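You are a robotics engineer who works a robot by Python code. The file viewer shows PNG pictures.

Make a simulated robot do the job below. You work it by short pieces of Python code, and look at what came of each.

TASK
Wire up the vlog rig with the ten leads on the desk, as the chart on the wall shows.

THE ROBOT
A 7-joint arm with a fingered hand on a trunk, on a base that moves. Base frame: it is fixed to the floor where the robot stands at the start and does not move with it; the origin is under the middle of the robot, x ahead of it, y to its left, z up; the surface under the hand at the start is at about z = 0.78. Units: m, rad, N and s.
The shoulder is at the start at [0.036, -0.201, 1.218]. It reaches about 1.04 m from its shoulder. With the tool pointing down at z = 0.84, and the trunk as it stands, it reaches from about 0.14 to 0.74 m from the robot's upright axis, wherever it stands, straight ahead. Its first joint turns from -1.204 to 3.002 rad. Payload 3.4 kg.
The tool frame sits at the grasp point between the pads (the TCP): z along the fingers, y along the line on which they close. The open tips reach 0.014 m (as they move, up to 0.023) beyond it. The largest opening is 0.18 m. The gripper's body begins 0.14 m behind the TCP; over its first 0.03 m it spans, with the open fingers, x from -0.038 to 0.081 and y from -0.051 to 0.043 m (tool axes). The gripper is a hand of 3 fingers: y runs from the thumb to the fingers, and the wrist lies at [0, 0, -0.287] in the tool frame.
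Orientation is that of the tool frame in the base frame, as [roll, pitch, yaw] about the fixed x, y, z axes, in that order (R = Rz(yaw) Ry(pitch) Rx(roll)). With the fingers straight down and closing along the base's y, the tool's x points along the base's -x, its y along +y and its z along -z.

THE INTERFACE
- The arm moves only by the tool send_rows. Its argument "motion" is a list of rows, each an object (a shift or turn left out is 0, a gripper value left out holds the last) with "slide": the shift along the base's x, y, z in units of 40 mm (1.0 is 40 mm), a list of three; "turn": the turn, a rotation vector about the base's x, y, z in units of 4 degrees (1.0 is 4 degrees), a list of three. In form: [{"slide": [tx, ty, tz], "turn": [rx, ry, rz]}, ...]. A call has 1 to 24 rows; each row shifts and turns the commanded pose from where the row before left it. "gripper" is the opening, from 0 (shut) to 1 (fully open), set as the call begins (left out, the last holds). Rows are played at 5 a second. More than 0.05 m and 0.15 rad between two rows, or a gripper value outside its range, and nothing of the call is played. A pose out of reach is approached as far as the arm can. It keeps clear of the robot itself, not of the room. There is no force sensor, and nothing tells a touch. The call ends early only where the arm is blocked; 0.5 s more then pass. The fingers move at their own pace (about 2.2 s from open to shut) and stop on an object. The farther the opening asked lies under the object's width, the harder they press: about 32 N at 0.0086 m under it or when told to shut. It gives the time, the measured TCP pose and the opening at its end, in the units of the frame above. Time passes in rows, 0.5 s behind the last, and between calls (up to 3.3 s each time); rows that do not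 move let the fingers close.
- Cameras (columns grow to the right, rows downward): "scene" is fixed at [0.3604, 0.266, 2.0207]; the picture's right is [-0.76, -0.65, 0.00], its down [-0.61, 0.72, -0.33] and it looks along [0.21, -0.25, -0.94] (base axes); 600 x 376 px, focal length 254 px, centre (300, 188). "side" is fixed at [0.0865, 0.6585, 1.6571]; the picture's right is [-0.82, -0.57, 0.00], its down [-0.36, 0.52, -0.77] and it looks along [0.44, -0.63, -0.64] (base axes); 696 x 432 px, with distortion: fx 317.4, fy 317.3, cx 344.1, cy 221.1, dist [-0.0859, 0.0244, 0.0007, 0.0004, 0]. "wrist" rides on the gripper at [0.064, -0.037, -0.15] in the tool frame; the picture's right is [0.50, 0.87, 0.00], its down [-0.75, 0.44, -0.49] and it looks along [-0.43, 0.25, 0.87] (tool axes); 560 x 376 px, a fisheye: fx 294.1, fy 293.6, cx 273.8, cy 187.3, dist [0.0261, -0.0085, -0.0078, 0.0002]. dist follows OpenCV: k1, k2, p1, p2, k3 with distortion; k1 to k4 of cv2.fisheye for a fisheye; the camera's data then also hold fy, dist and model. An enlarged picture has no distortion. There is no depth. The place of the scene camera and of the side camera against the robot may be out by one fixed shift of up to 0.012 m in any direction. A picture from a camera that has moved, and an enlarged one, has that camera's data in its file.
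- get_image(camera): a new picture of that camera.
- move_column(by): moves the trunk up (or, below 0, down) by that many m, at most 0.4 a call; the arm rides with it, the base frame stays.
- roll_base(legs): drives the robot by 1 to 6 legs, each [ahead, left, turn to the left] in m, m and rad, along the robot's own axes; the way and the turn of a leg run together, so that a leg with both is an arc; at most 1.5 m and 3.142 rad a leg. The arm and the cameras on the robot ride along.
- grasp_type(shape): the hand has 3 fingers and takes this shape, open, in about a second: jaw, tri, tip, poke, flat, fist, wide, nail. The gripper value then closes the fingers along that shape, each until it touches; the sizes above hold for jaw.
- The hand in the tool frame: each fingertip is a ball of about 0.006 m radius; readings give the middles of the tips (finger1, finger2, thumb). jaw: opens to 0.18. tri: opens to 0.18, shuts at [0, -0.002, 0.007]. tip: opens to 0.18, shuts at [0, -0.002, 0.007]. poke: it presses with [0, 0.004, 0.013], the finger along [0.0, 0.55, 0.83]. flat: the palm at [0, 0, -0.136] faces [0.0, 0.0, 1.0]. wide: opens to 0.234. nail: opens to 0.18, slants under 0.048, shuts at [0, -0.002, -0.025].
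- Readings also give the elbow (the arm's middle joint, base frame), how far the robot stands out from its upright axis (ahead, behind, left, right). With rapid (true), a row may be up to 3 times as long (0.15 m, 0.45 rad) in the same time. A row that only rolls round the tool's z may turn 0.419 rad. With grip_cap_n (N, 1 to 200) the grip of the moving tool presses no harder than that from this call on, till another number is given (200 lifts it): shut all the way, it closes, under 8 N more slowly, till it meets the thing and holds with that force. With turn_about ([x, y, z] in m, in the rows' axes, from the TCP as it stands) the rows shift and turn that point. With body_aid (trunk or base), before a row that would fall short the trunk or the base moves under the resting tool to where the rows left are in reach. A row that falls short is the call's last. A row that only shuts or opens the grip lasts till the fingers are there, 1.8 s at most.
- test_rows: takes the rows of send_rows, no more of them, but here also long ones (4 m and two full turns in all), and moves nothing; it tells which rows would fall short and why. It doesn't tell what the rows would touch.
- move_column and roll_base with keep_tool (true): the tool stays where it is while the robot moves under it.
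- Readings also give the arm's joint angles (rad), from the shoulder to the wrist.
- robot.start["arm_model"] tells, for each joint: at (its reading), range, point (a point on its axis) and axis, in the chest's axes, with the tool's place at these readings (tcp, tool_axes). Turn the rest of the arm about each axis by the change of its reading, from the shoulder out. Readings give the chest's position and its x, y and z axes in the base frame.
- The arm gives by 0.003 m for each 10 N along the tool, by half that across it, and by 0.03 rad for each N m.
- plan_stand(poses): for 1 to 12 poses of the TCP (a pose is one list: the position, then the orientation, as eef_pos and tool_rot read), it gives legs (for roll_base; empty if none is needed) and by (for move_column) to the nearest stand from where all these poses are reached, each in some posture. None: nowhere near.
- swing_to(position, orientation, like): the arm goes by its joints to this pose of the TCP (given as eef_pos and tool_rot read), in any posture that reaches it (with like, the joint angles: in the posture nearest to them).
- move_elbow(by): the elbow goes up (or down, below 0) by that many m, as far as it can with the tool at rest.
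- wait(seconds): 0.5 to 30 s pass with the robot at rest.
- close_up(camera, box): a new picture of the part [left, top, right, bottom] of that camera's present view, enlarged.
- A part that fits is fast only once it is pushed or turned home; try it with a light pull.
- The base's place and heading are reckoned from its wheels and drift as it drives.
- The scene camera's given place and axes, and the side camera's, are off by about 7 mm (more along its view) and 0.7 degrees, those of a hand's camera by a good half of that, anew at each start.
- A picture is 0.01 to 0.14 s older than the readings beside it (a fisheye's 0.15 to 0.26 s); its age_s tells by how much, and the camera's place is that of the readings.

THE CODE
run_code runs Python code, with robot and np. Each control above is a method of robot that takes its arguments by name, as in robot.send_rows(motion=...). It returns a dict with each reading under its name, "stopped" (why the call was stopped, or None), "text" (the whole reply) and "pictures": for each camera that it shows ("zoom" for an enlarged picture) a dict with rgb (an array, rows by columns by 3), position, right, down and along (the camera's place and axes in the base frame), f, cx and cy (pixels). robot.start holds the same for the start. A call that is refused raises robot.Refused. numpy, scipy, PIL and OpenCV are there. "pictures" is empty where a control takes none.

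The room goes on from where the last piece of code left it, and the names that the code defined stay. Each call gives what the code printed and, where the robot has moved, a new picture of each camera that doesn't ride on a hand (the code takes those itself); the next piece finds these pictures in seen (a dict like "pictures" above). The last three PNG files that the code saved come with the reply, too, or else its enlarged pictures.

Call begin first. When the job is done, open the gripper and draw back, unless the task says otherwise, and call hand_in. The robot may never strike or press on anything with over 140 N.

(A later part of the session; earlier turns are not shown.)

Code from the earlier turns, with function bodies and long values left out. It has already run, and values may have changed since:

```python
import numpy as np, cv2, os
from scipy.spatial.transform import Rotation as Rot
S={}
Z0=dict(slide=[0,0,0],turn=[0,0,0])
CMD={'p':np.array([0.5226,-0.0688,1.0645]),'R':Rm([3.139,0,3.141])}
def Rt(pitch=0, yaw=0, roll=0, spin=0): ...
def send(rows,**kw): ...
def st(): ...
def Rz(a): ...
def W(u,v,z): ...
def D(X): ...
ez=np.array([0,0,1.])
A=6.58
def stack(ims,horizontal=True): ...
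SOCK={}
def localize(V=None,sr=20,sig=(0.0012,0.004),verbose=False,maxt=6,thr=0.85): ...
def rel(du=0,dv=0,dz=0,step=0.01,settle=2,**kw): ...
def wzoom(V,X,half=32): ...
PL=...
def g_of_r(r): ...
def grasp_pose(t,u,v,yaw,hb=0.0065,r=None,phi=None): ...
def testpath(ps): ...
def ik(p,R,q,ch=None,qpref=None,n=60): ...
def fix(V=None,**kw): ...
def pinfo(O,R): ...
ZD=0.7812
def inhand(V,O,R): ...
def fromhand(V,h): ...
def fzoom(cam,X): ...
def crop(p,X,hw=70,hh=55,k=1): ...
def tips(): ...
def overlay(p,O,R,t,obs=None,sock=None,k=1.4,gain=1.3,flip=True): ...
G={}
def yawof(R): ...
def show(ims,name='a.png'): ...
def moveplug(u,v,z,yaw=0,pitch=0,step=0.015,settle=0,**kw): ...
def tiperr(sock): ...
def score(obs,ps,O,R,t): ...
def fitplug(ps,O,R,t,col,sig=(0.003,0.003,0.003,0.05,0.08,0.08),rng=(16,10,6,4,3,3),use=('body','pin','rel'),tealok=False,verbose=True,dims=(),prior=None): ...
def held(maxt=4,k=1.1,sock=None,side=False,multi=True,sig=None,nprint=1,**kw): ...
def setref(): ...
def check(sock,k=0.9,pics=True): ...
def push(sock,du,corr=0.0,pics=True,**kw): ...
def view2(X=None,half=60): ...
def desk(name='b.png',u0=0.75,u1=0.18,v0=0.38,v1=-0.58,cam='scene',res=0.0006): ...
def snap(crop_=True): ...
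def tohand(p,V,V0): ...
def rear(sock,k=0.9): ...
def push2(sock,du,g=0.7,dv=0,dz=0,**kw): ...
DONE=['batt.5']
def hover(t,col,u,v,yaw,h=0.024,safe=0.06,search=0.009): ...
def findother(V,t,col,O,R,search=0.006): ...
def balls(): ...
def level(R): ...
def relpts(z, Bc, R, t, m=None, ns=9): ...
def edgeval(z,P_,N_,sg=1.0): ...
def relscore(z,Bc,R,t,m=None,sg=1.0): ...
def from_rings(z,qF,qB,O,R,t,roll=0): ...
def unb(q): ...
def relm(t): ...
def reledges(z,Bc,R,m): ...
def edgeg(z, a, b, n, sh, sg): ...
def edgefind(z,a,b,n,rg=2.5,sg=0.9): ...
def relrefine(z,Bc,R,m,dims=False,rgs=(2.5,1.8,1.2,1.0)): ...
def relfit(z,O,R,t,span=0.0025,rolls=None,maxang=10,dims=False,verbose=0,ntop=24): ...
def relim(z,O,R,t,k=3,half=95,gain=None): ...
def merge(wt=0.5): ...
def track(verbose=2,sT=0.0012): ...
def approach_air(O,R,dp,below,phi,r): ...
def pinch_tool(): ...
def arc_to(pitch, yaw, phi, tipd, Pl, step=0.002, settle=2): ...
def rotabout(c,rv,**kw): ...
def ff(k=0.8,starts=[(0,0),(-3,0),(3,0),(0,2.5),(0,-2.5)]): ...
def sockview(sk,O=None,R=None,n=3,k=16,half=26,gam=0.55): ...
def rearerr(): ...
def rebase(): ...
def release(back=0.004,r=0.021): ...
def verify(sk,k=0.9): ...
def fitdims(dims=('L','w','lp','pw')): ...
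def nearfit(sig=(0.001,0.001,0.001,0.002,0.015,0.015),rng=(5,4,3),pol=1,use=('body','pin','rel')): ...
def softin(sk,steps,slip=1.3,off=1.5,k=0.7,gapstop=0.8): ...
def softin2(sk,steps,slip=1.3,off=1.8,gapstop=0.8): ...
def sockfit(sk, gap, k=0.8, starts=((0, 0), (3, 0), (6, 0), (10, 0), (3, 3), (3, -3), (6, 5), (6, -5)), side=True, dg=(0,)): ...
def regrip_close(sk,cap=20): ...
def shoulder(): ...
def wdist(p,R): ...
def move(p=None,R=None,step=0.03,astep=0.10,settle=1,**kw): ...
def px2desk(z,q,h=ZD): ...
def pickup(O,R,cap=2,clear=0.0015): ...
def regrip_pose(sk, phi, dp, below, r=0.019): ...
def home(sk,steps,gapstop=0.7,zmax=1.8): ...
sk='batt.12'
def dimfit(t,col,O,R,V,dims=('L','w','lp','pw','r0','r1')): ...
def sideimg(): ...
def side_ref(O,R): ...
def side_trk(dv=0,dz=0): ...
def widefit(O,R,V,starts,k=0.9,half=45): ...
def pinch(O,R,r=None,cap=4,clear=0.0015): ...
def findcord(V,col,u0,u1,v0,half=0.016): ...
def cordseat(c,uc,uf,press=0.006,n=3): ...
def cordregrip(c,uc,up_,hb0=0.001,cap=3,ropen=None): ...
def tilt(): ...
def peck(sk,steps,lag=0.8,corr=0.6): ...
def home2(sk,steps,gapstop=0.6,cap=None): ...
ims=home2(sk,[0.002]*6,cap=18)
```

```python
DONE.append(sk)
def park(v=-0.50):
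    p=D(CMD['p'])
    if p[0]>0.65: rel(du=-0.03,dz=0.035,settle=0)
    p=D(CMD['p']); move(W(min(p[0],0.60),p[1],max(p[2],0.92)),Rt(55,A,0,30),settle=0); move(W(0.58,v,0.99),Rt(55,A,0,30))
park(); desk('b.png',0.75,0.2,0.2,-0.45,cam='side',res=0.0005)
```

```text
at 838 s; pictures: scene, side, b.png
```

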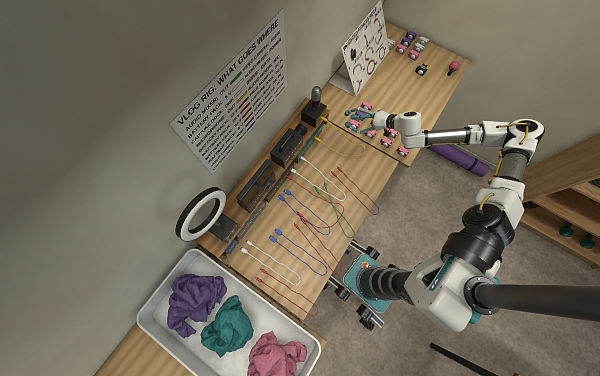

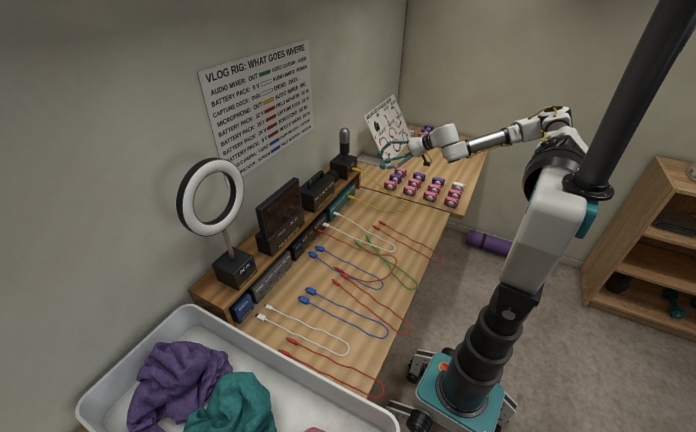

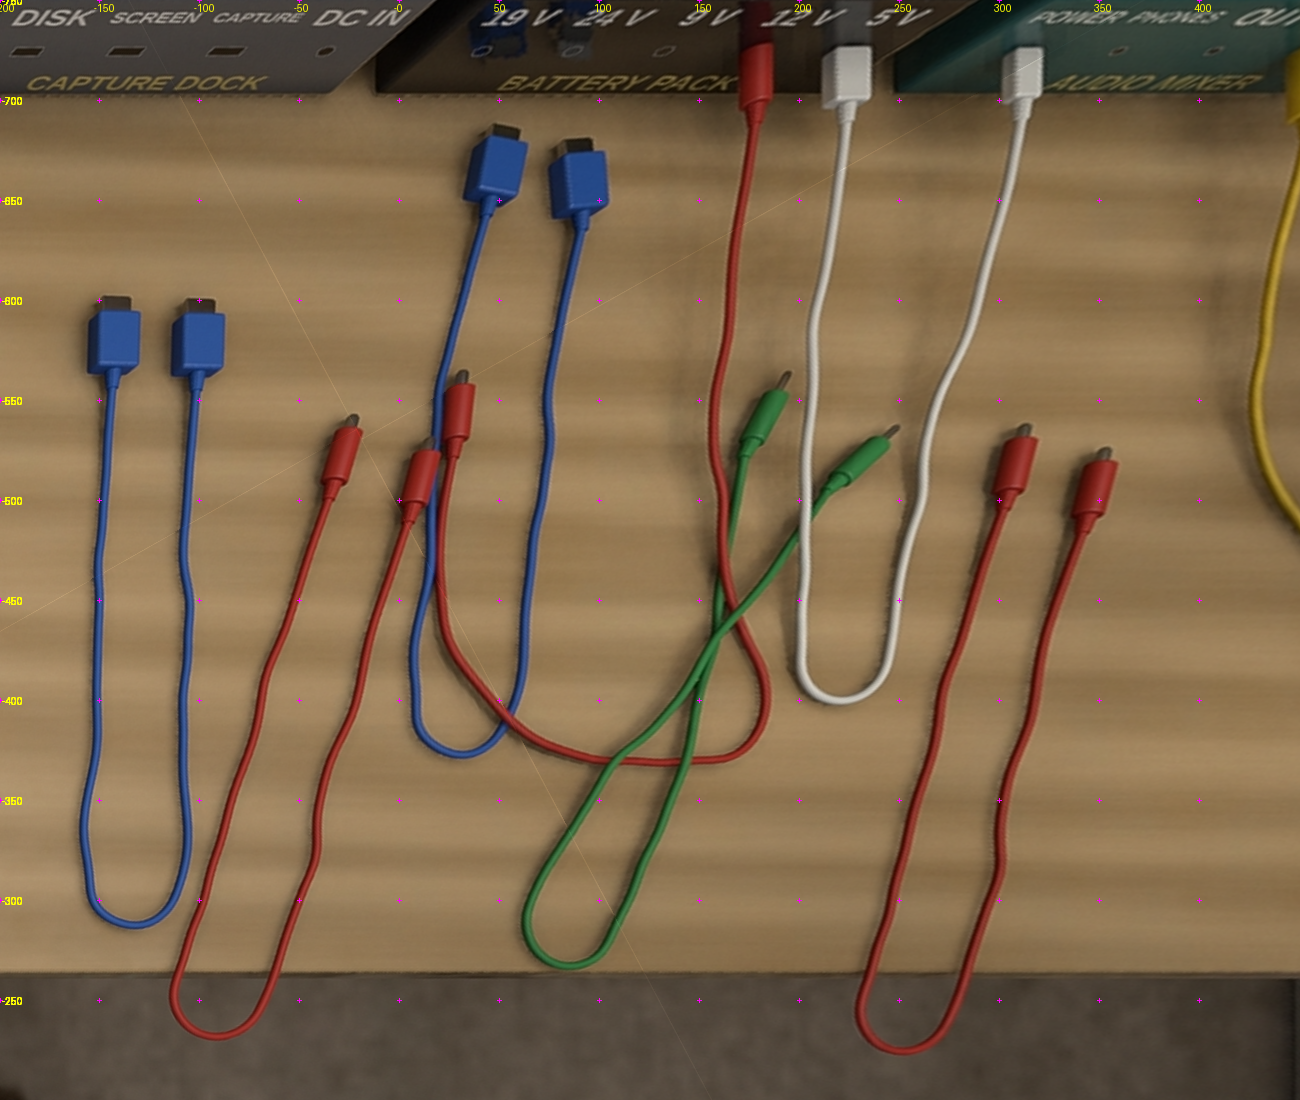

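```python
q0=np.array(S['joint angles'])
for yaw in (-50,-42):
  for phi in (57,50,45):
    pg,Rg=grasp_pose('j35',0.522,-0.243,yaw,hb=0.0066,phi=phi)
    for qp in ([0.3,0.5,-1.4,2.0,-0.6,-1.5,0.45],[0.8,1.2,-1.4,2,0,-1,0.4]):
        q,e,pts=ik(pg,Rg,qp,qpref=qp); print(yaw,phi,q.round(2),round(e,4),(D(pts[3])*1000).round(0),round(wdist(pg+ez*0.05,Rg),3))
pg,Rg=grasp_pose('j35',0.522,-0.243,-48,hb=0.0066,phi=52)
print(testpath([(W(0.56,-0.30,0.90),Rt(52,A-25,0,30)),(pg+ez*0.05,Rg),(pg,Rg)]))
```

```text
-50 57 [ 0.34  0.32 -1.13  1.72 -0.56 -1.82  0.68] 0.0 [ 118. -312.  925.] 0.476
-50 57 [ 0.55  0.42 -1.42  1.77 -0.3  -1.93  0.91] 0.0 [ 173. -355.  965.] 0.476
-50 50 [ 0.34  0.32 -1.06  1.79 -0.43 -1.83  0.62] 0.0 [ 121. -316.  927.] 0.466
-50 50 [ 0.58  0.45 -1.38  1.85 -0.16 -1.92  0.9 ] 0.0 [ 179. -368.  975.] 0.466
-50 45 [ 0.35  0.33 -1.01  1.83 -0.34 -1.85  0.59] 0.0 [ 124. -318.  928.] 0.462
-50 45 [ 0.61  0.48 -1.35  1.89 -0.04 -1.91  0.9 ] 0.0 [ 184. -378.  984.] 0.462
-42 57 [ 0.32  0.42 -1.16  1.82 -0.55 -1.73  0.64] 0.0 [ 102. -347.  932.] 0.449
-42 57 [ 0.54  0.51 -1.45  1.86 -0.34 -1.83  0.86] 0.0 [ 158. -385.  973.] 0.449
-42 50 [ 0.33  0.42 -1.1   1.88 -0.41 -1.75  0.58] 0.0 [ 107. -350.  935.] 0.44
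-42 50 [ 0.58  0.54 -1.41  1.93 -0.18 -1.82  0.84] 0.0 [ 165. -397.  985.] 0.44
-42 45 [ 0.34  0.42 -1.05  1.92 -0.31 -1.76  0.54] 0.0 [ 112. -351.  937.] 0.438
-42 45 [ 0.61  0.56 -1.39  1.97 -0.06 -1.81  0.83] 0.0 [ 172. -406.  995.] 0.438
every row is in reach
fingertips at the last pose, as now bent (base frame): [[0.544, -0.153, 0.782], [0.546, -0.18, 0.809], [0.519, -0.181, 0.783]]
at 838 s; pictures: scene, side
```

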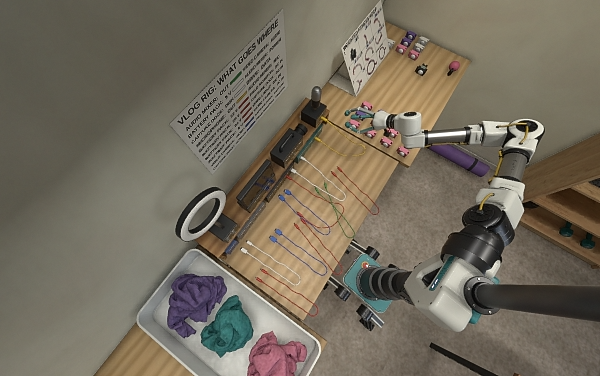

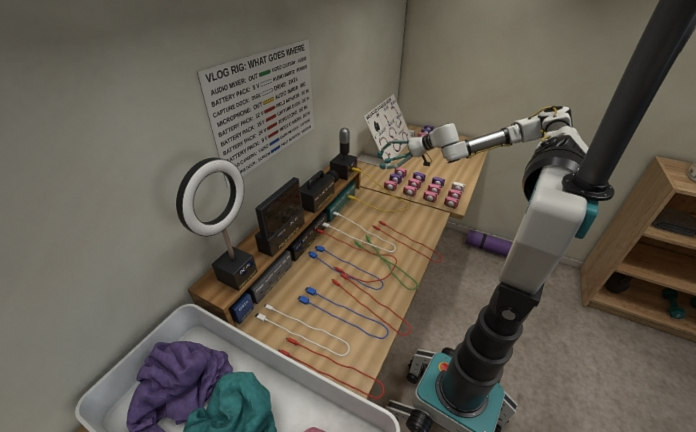

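```python
PHI=55; sk='mixer.OUT'
move(W(0.56,-0.30,0.90),Rt(PHI,A-25,0,30),settle=0)
O,R,im=hover('j35','green',0.522,-0.241,-48,safe=0.05); st(); V=fix(maxt=5); print(V['n'])
O1,R1,m,im2=dimfit('j35','green',O,R,V); show([im,im2])
```

```text
coarse [ 527.9 -237.9  -47. ] -0.92
 fit 0body:89/99 0pin:0/1 0rel:33/39 sd [0.45 0.47 0.21 0.01 0.2  0.13]
O [ 526.1 -236.2  787.2] yaw -47.6 pitch(up) 0.8 roll 0.0
t 844.0 p [0.5299, -0.1665, 0.8253] w 0.0228 q [0.501, 0.436, -1.311, 1.887, -0.346, -1.948, 0.778] elb [0.2024, -0.3387, 0.9609] err [-0.43  1.08 -1.72] [ 0.04  0.11 -0.05]
53
 fit 0body:88/97 0pin:6/6 0rel:40/43 1body:22/22 sd [0.61 0.63 0.31 0.01 0.45 0.13]
 dims {'L': 25.23, 'w': 10.45, 'lp': 13.66, 'pw': 3.05, 'r0': 3.57, 'r1': 2.61}
O [ 527.8 -237.8  786.1] yaw -47.6 pitch(up) 0.8 roll 0.0 height 4.932608061318233
at 844 s; pictures: scene, side, a.png
```

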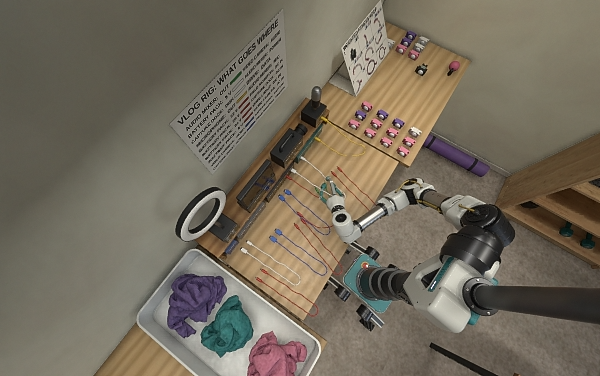

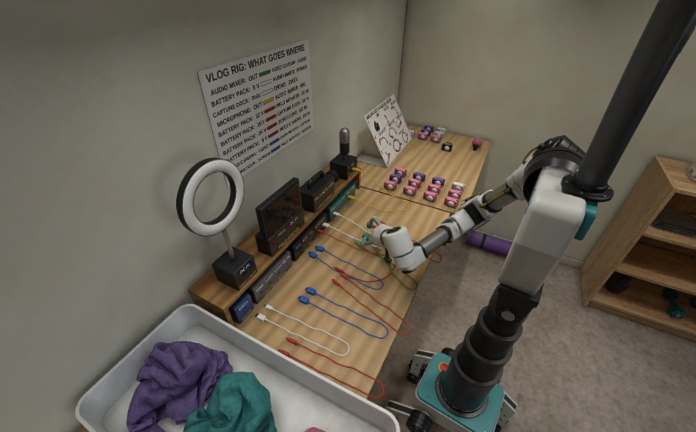

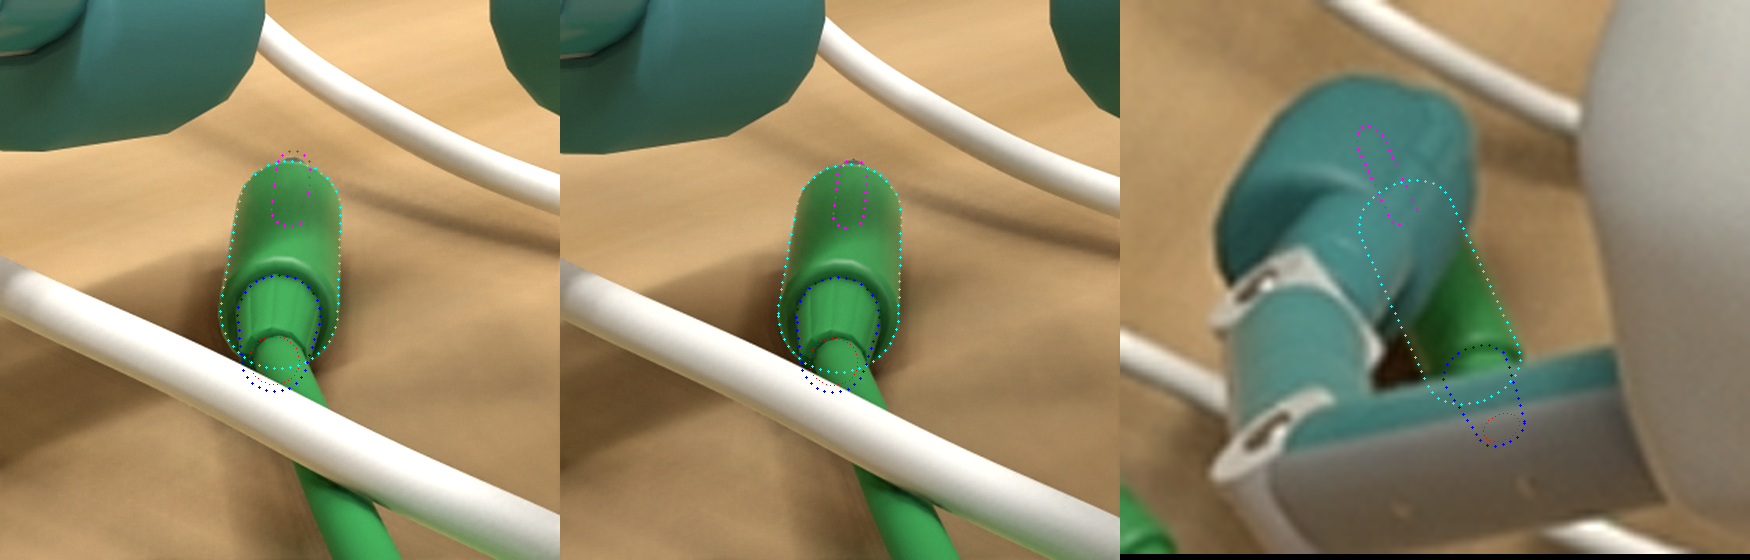

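```python
PL['j35'].update(L=0.0253,w=0.0104,h=0.0104,lp=0.0137,pw=0.0033,ph=0.0033,r0=0.00357,r1=0.00261)
a=pinch(O1,level(R1)); show(a)
rel(dz=0.012,step=0.006,settle=0); moveplug(0.475,-0.292,ZD+0.032,-20,step=0.012,settle=3); V=fix(maxt=4); st()
c,im=findcord(V,'red',0.440,0.475,-0.286); b=held(side=True,k=0.8); balls(); show([im,b],'b.png')
```

```text
servo [-0.05 -0.63 -0.85] [-0.07 -0.08 -0.31] 55
 servo [0.41 0.92 0.47] [ 0.05 -0.05  0.24] 55
 servo [-0.44 -0.03  0.2 ] [ 0.07 -0.04  0.25] 52
 down (array([-0.35, -1.09,  0.06]), array([-0.22,  0.39, -0.31])) [14.8 13.8 14.2]
 fit 0body:3/4 0rel:10/12 sd [0.76 0.97 0.24 0.01 0.52 0.69]
O [ 527.8 -238.   786.1] yaw -47.6 pitch(up) 0.2 roll -0.0
 fit 0body:18/21 0rel:42/48 sd [0.56 0.64 0.15 0.01 0.22 0.28]
balls in plug frame [[-15.9, 10.6, 2.8], [-10.2, -0.5, 13.1], [-18.7, -9.0, 1.8]]
[11.5  7.7 11. ] [ 0.07 -1.34 -1.3 ]
854.2 sc 92 O [ 529.3 -238.2  800.6] yaw -42.3 pitch(up) 3.7 roll -0.1 [11.5  7.7 11. ] n 55
balls in plug frame [[-18.2, 10.8, 3.3], [-11.8, -0.2, 13.2], [-20.8, -8.8, 2.5]]
t 857.4 p [0.4853, -0.2302, 0.8237] w 0.0121 q [0.401, 0.902, -1.361, 2.227, -0.344, -1.546, 0.691] elb [0.1324, -0.4836, 1.0385] err [-0.79  0.53 -1.73] [0.08 0.05 0.13]
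 cord v -290.41 yaw -15.8 n 36 u 440..475 rms 0.04
 cord not found
857.4 sc 74 O [ 474.8 -292.9  817.9] yaw -21.7 pitch(up) 7.1 roll 0.3 [11.3  7.7 11. ] n 43
balls in plug frame [[-16.9, 11.1, 3.0], [-9.6, 0.2, 11.4], [-19.6, -8.6, 1.7]]
at 857 s; pictures: scene, side, a.png, b.png
```

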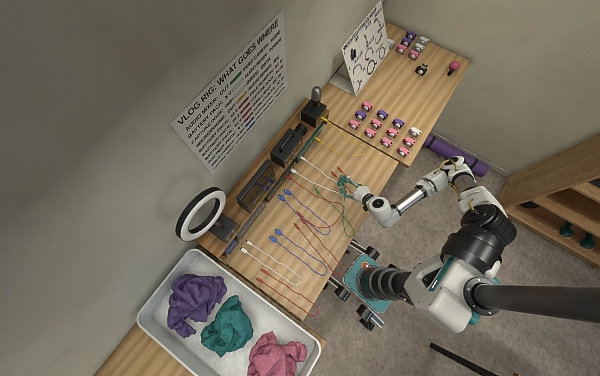

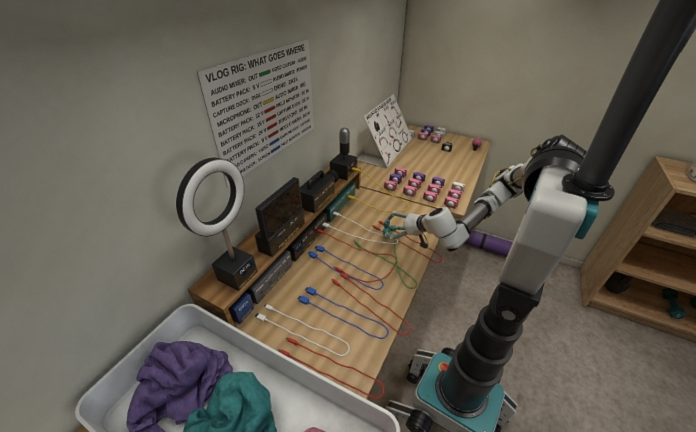

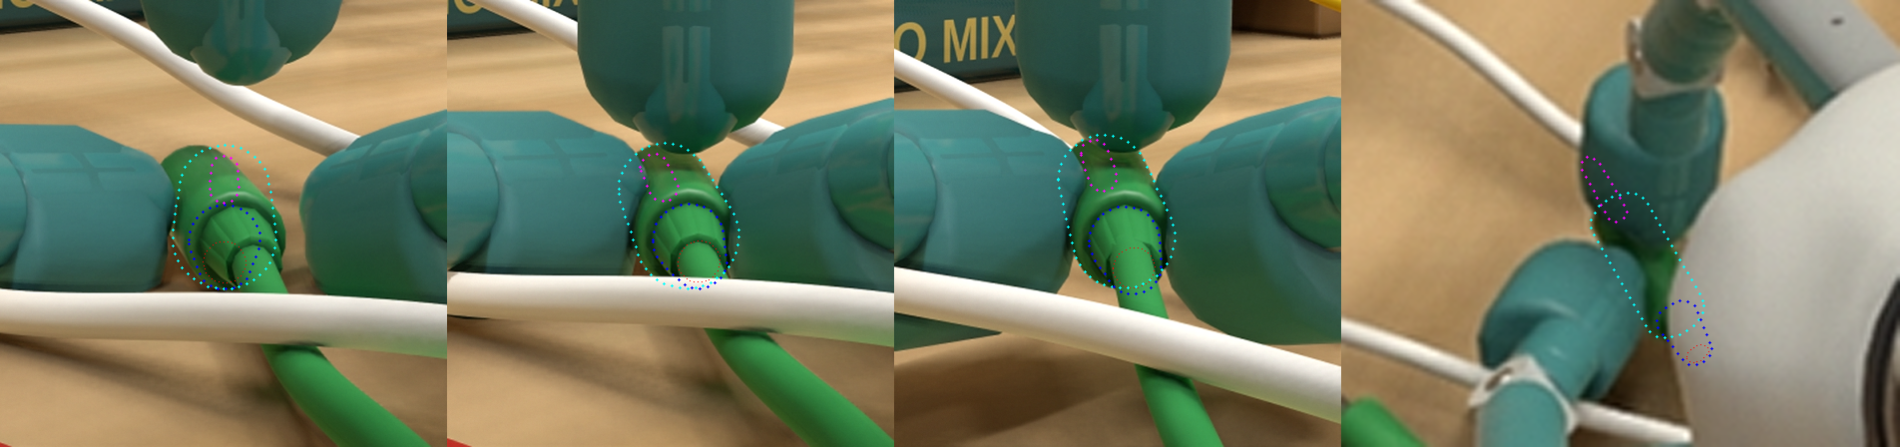

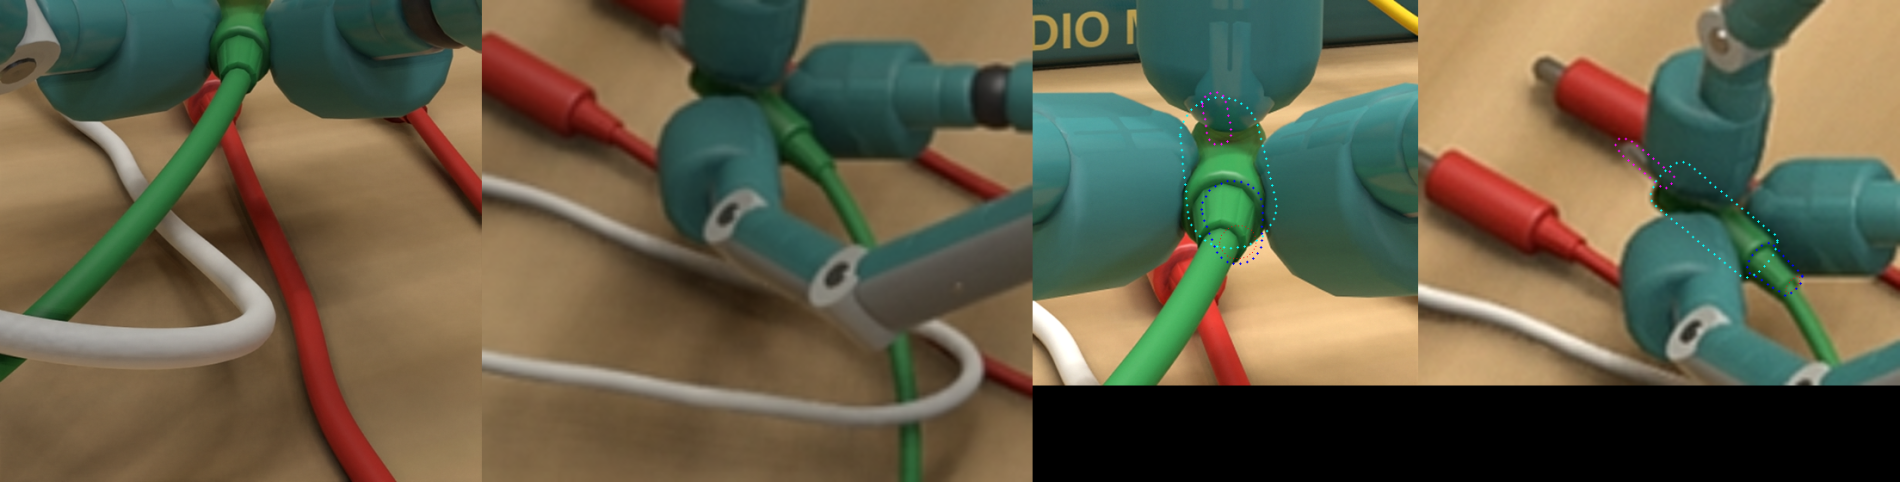

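```python
def viewset(u,v,z,rolls=(-28,0),yaw=0,step=0.015):
    t=G['t']; moveplug(u,v,z,yaw,step=step); R0=CMD['R'].copy(); p0=CMD['p'].copy(); c=p0+R0@G['H'][0]; vs=[]
    for ro in rolls:
        Q=Rot.from_rotvec(Rz(A+yaw)[:,0]*np.radians(-ro)).as_matrix()
        r=move(c+Q@(p0-c),Q@R0,astep=0.1,settle=4); V=fix(maxt=5); O,R=fromhand(V,G['H'])
        vs.append((V,crop(fzoom('side',O),O-R[:,0]*0.008,52,44)))
    V0=vs[-1][0]; O,R=fromhand(V0,G['H']); z_=wzoom(V0,O-R[:,0]*PL[t]['L']*0.7,33)
    G['mv']=[z_]+[tohand(p,V,V0) for V,p in vs]; G['V']=V0; print('n',[V['n'] for V,_ in vs])
def bigfit(nprint=3,roll=0):
    t=G['t']; V0=G['V']; O,R=fromhand(V0,G['H']); ps=G['mv']; m=PL[t]; P_=O-R[:,0]*m['dp']; res=[]; sig=(0.002,0.002,0.002,0.03 if m['kind']=='box' else 0.002,0.1,0.1)
    for dp_ in (0,-4,4,-8,8):
        for dy in (0,-4,4,-8,8):
            for dz in (0,-0.0012):
                R_=R@Rot.from_euler('yz',[-dp_,dy],degrees=True).as_matrix()
                try: O1,R1,obs=fitplug(ps,P_+R_[:,0]*m['dp']+ez*dz,R_,t,G['col'],sig=sig,rng=(8,5,3),verbose=False)
                except Exception: continue
                res.append((score(obs,ps,O1,R1,t),O1,R1))
    res.sort(key=lambda a:-a[0]); _,O,R=res[0]
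    O,R,_=fitplug(ps,O,R,t,G['col'],sig=sig,rng=(4,3,3))
    for sc,o,r in [(res[0][0],O,R)]+res[1:nprint]: print('sc %d'%sc,pinfo(o,r))
    G['H']=inhand(V0,O,R); G['O'],G['R']=O,R; setref(); balls(); print('tilt %.1f'%tilt())
    return stack([overlay(ps[0],O,R,t,k=0.8,gain=1.0 if G['col']=='white' else 1.4)]+[overlay(p,O,R,t,k=5.0,flip=False) for p in ps[1:]])
moveplug(0.56,-0.335,ZD+0.05,-12,step=0.018)
viewset(0.655,SOCK[sk][1],0.825); show(bigfit())
```

```text
n [79, 60]
 fit 0body:2/2 0rel:1/1 1body:14/14 1pin:28/28 2pin:3/3 sd [0.25 0.48 0.17 0.01 0.51 1.33]
sc 176 O [ 653.7 -364.9  825. ] yaw -5.5 pitch(up) 2.2 roll 0.6
sc 174 O [ 653.2 -363.9  825.2] yaw -8.5 pitch(up) 1.9 roll -0.0
sc 173 O [ 653.9 -365.5  824.8] yaw -5.8 pitch(up) 2.4 roll 0.2
balls in plug frame [[-17.6, 6.2, 1.8], [-5.3, -2.9, 12.2], [-16.5, -12.1, 2.5]]
tilt 42.1
at 865 s; pictures: scene, side, a.png
```

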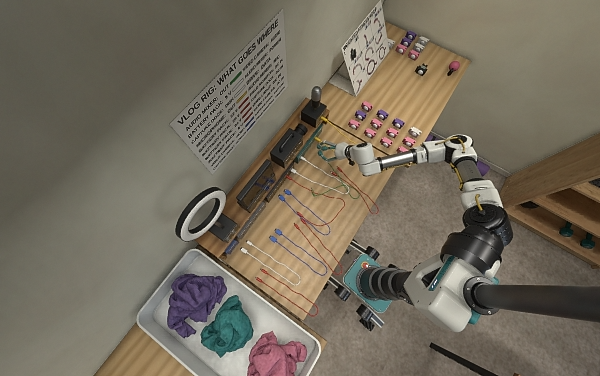

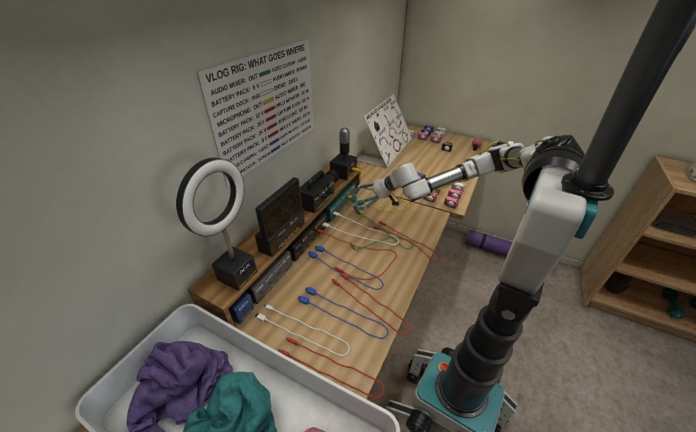

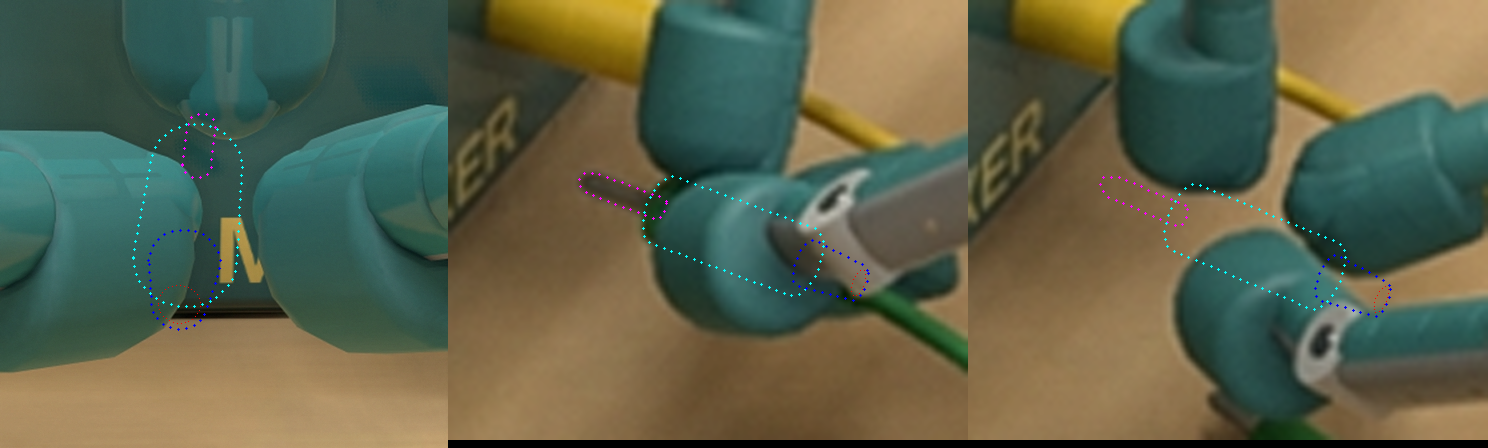

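```python
send([Z0],gripper=g_of_r(0.019)); rel(du=-0.03,dz=0.06,settle=0); move(W(0.60,-0.50,0.99),Rt(55,A,0,30)); desk('b.png',0.75,0.25,0.0,-0.56,cam='side',res=0.00045)
```

```text
at 870 s; pictures: scene, side, b.png
```

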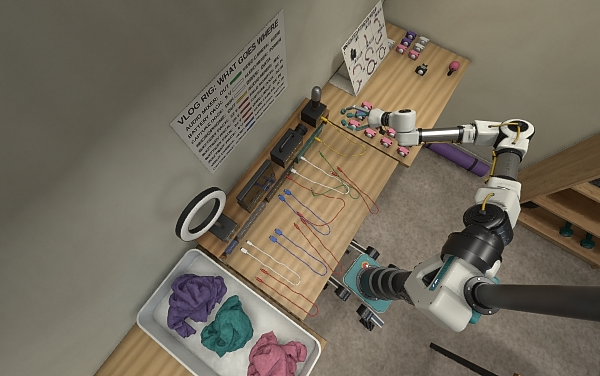

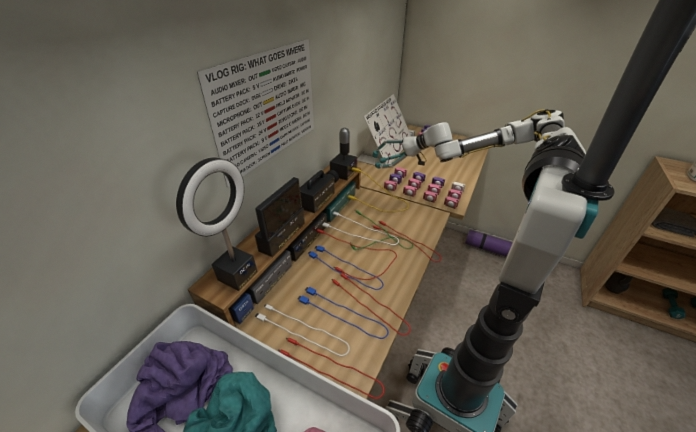

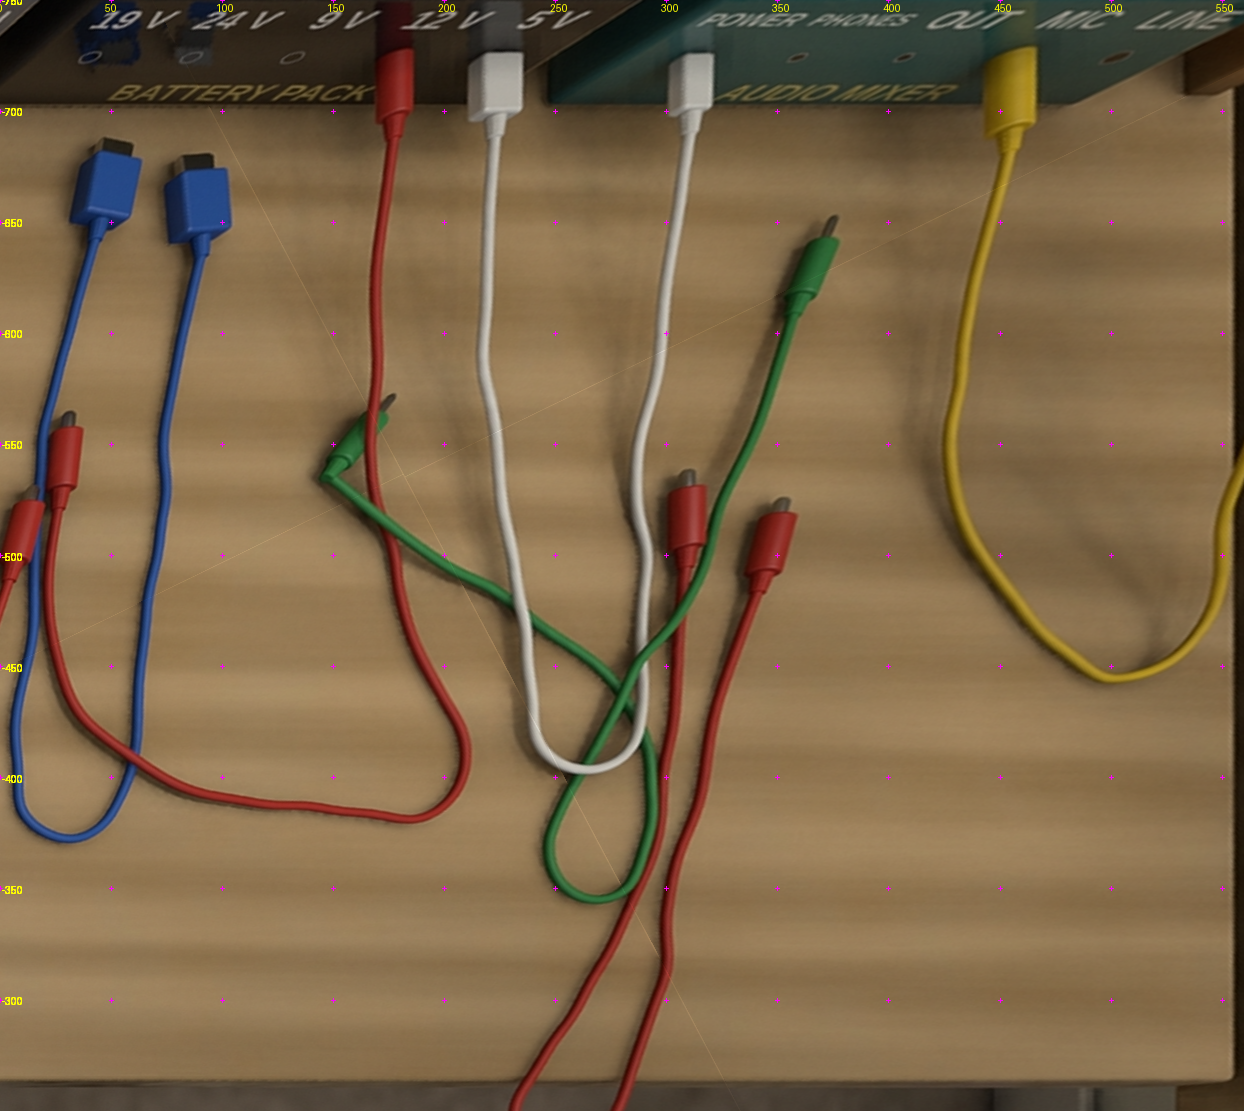

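```python
PHI=55
move(W(0.60,-0.38,0.90),Rt(PHI,A-15,0,30),settle=0)
O,R,im=hover('j35','green',0.643,-0.372,-22,safe=0.05)
a=pinch(O,level(R),cap=2); show(a)
rel(dz=0.018,step=0.006,settle=0); moveplug(0.520,-0.351,ZD+0.040,-15,step=0.015,settle=3); V=fix(maxt=4)
Oa,Ra,im=findother(V,'dc','red',W(0.519,-0.351,0.787),Rz(A-15)); b=held(side=True,k=0.8); balls(); show([im,b],'b.png')
```

```text
coarse [ 639.9 -368.9  -22.8] -0.89
 fit 0body:119/126 0pin:0/6 0rel:42/44 sd [0.48 0.2  0.16 0.01 0.18 0.1 ]
O [ 640.1 -369.   786.5] yaw -22.7 pitch(up) 0.8 roll -0.0
 servo [ 0.61 -0.61  0.66] [ 0.04 -0.16 -0.02] 58
 servo [0.45 0.53 0.28] [ 0.   -0.03  0.1 ] 56
 down (array([-0.3 , -0.66,  0.29]), array([-0.11, -0.12,  0.06])) [15.2 15.8 13.4]
 fit 0body:119/120 0rel:46/49 sd [0.45 0.19 0.08 0.01 0.15 0.09]
O [ 640.  -369.   786.4] yaw -22.7 pitch(up) 0.5 roll -0.0
 fit 0body:53/53 0rel:42/48 sd [0.57 0.24 0.1  0.01 0.16 0.14]
balls in plug frame [[-19.1, 10.5, 1.7], [-10.2, 1.5, 15.1], [-17.9, -8.4, 1.3]]
[11.8  9.8 10.7] [-0.42 -0.24 -0.99]
883.9 sc 150 O [ 639.  -369.9  799.2] yaw -23.1 pitch(up) 2.4 roll -0.0 [11.8  9.8 10.7] n 56
balls in plug frame [[-17.9, 10.7, 1.7], [-8.8, 1.4, 14.8], [-17.2, -8.3, 1.3]]
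 coarse [ 516.9 -348.2  -15.3] -0.9
 fit 0body:94/109 0rel:26/29 sd [0.51 0.15 0.21 0.01 0.24 0.13]
O [ 516.8 -348.1  787.3] yaw -15.2 pitch(up) 0.5 roll -0.0
887.3 sc 180 O [ 520.1 -349.7  823.2] yaw -16.5 pitch(up) 0.4 roll 0.2 [11.8  9.8 10.7] n 73
balls in plug frame [[-18.7, 10.7, 2.0], [-9.2, 1.7, 15.0], [-17.5, -8.3, 1.6]]
at 887 s; pictures: scene, side, a.png, b.png
```

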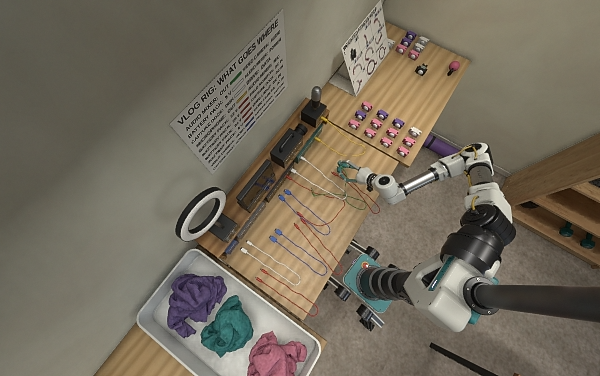

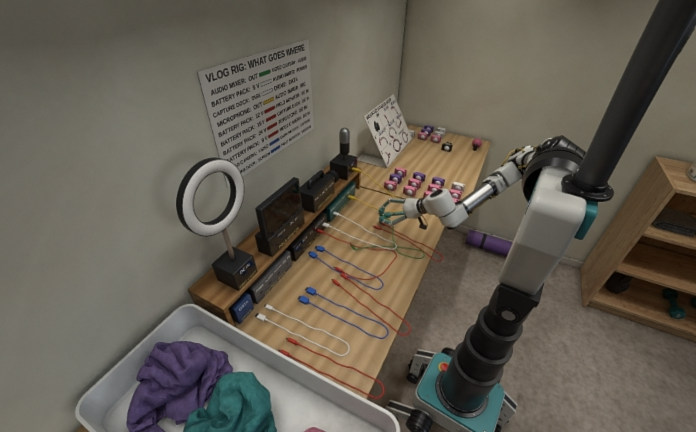

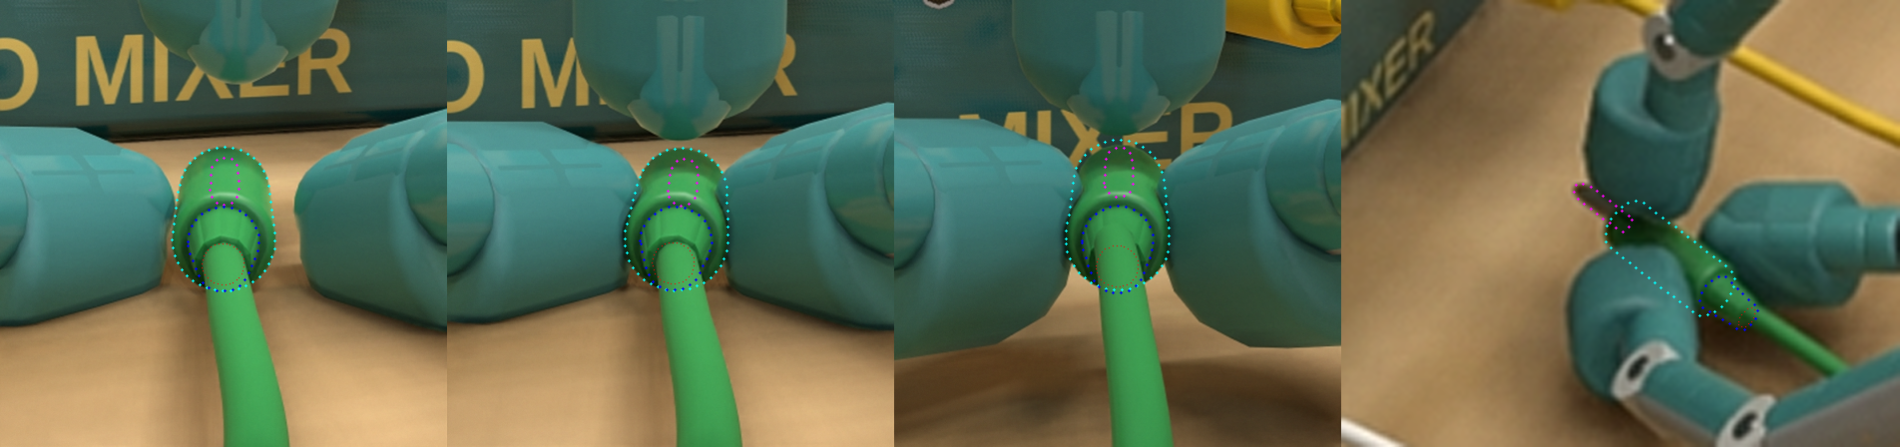

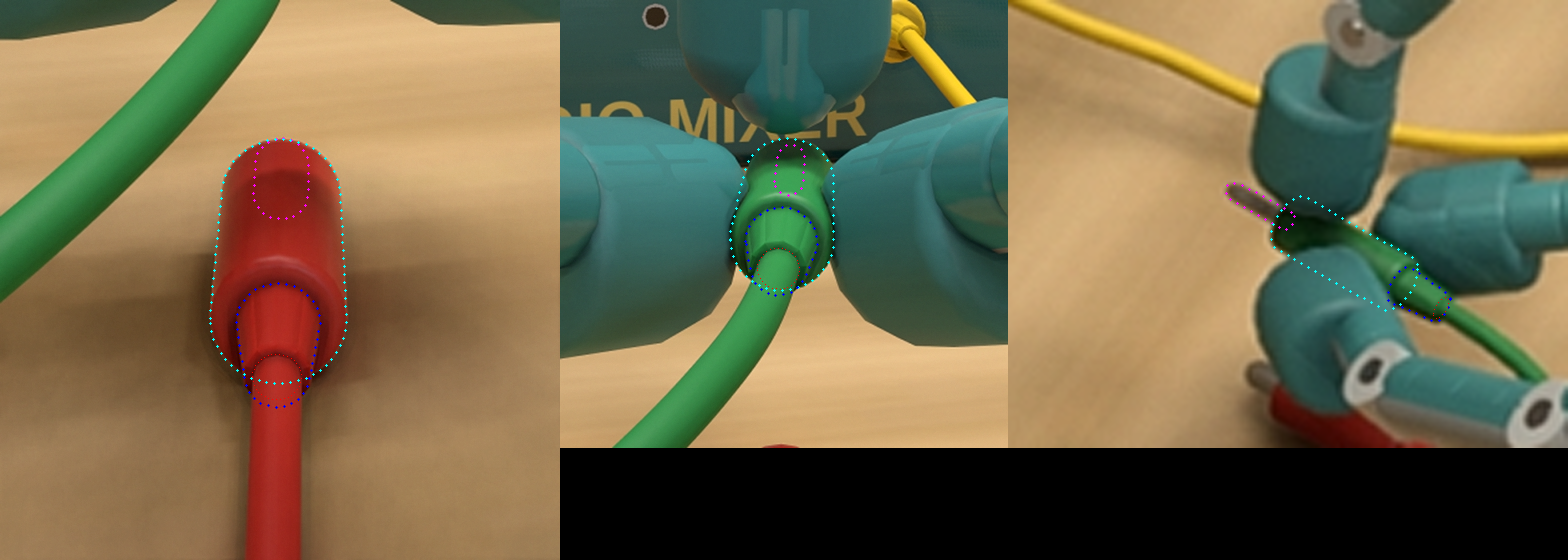

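```python
def anvilseat(Oa,Ra,ta,steps=(0.0025,0.002,0.002,0.002),want=-3.2,back=0.015):
    t=G['t']; m=PL[t]; yaw=yawof(Ra); a=Rz(A+yaw)[:,0]; nrm=Rz(A+yaw)[:,1]; z=ZD+PL[ta]['h']+m['h']/2; C=Oa-a*back; Od=D(C+a*m['dp'])
    moveplug(Od[0],Od[1],z+0.006,yaw,step=0.006,settle=3); fix(maxt=3)
    for i in range(3):
        moveplug(Od[0],Od[1],z+0.0015,yaw,step=0.003,settle=3); V=fix(maxt=3); O,R=fromhand(V,G['H']); P_=O-R[:,0]*m['dp']; e=(P_-C)@nrm; print('  off anvil %.2f  h %.2f'%(e*1000,(P_[2]-z)*1000))
        if abs(e)<0.0006: break
    ims=[snap()]; rel(dz=-(P_[2]-z),step=0.001,settle=0); H0=G['H']
    for dz in steps:
        rel(dz=-dz,step=0.001,settle=2); V=localize(maxt=3); O,R=fromhand(V,H0); P_=O-R[:,0]*m['dp']; sink=z-P_[2]
        G['H']=inhand(V,O+ez*max(sink-0.0005,0),R); bz=((np.array(S['fingertips'])-G['H'][0])@G['H'][1]*1000)[[0,2],2].mean()
        print('  hand sank %.2f off anvil %.2f pads at %.1f'%(sink*1000,(P_-C)@nrm*1000,bz)); ims.append(snap())
        if bz<want: break
    return stack(ims)
show(anvilseat(Oa,Ra,'dc')); show(view2(),'b.png')
```

```text
off anvil -0.34  h 1.48
890.0 sides [11.8 10.7] top 9.8 z [6.8 6.  7.5] 0.0114
  hand sank 1.52 off anvil 0.44 pads at 1.0
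892.0 sides [11.6 10.7] top 9.8 z [7.2 6.  7.5] 0.0118
  hand sank 3.12 off anvil 0.03 pads at 0.5
892.9 sides [11.8 10.7] top 9.8 z [5.8 6.  7.5] 0.0118
  hand sank 4.86 off anvil -0.02 pads at -1.8
893.9 sides [10.8 10.7] top 9.8 z [7.4 6.  7.5] 0.012
  hand sank 6.15 off anvil 0.40 pads at -4.3
894.9 sides [11.6 10.7] top 10.9 z [7.5 6.  7.5] 0.0126
at 895 s; pictures: scene, side, a.png, b.png
```

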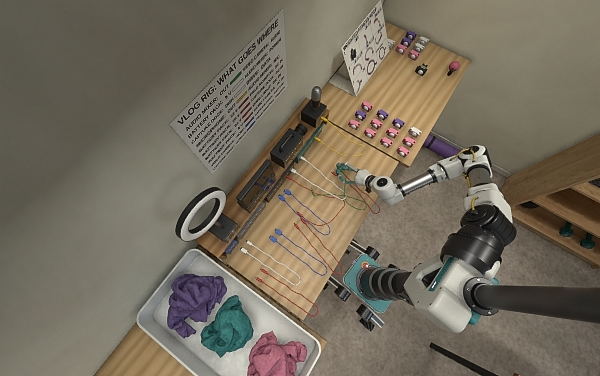

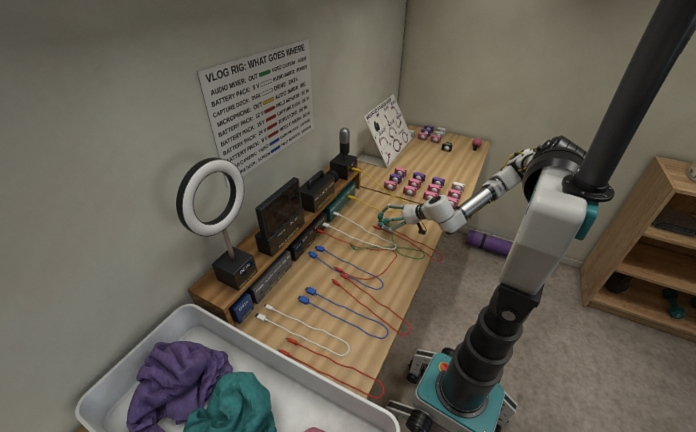

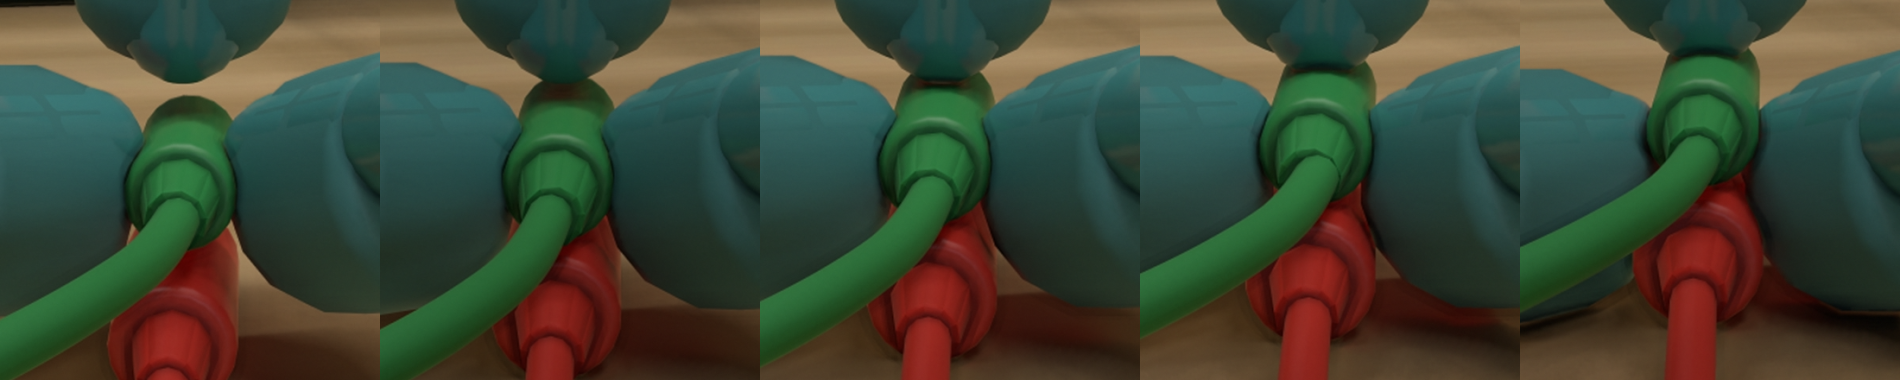

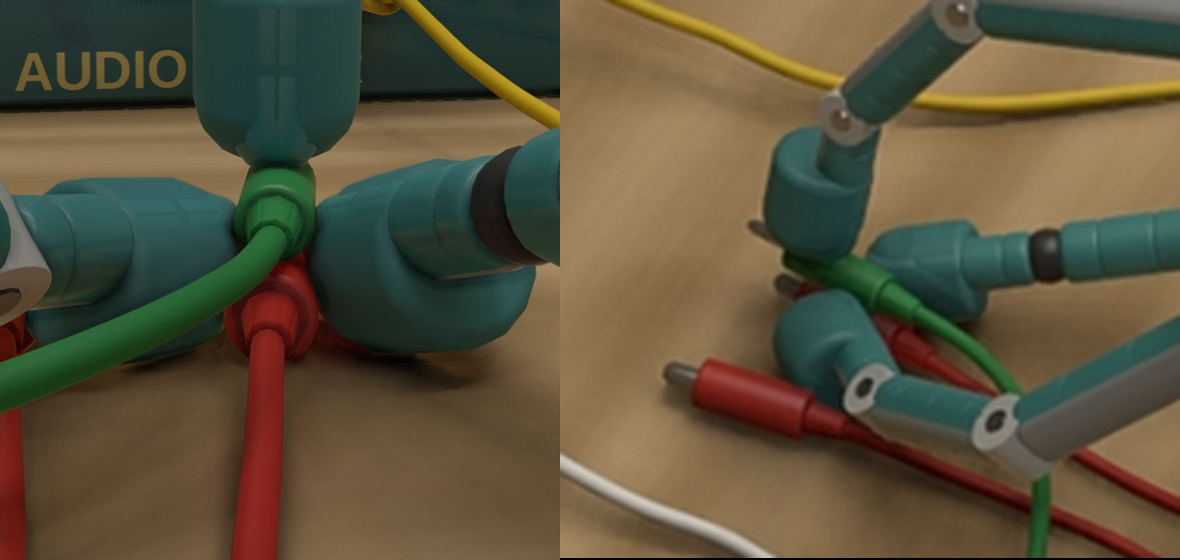

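```python
rel(dz=0.005,step=0.001,settle=0); rel(dz=0.02,step=0.005,settle=2); a=held(side=True,k=0.8); balls()
viewset(0.645,SOCK[sk][1],0.83); show(bigfit()); show(a,'b.png')
```

```text
898.4 sc 137 O [ 520.8 -350.   816.4] yaw -18.9 pitch(up) -6.3 roll -0.4 [11.2 10.3 10.7] n 76
balls in plug frame [[-18.5, 10.7, -2.9], [-11.1, 0.9, 10.6], [-17.3, -8.3, -4.1]]
n [84, 63]
 fit 0rel:48/56 1body:14/16 1pin:29/29 2body:7/7 2pin:26/26 sd [0.21 0.25 0.13 0.01 0.29 0.59]
sc 323 O [ 644.8 -366.6  828.6] yaw 3.0 pitch(up) -2.0 roll 0.5
sc 316 O [ 644.8 -366.7  828.6] yaw 2.7 pitch(up) -2.1 roll -0.1
sc 314 O [ 644.8 -366.7  828.6] yaw 2.7 pitch(up) -2.1 roll 0.2
balls in plug frame [[-19.3, 9.7, -4.1], [-10.9, 1.0, 9.4], [-17.7, -8.7, -3.8]]
tilt 60.2
at 905 s; pictures: scene, side, a.png, b.png
```

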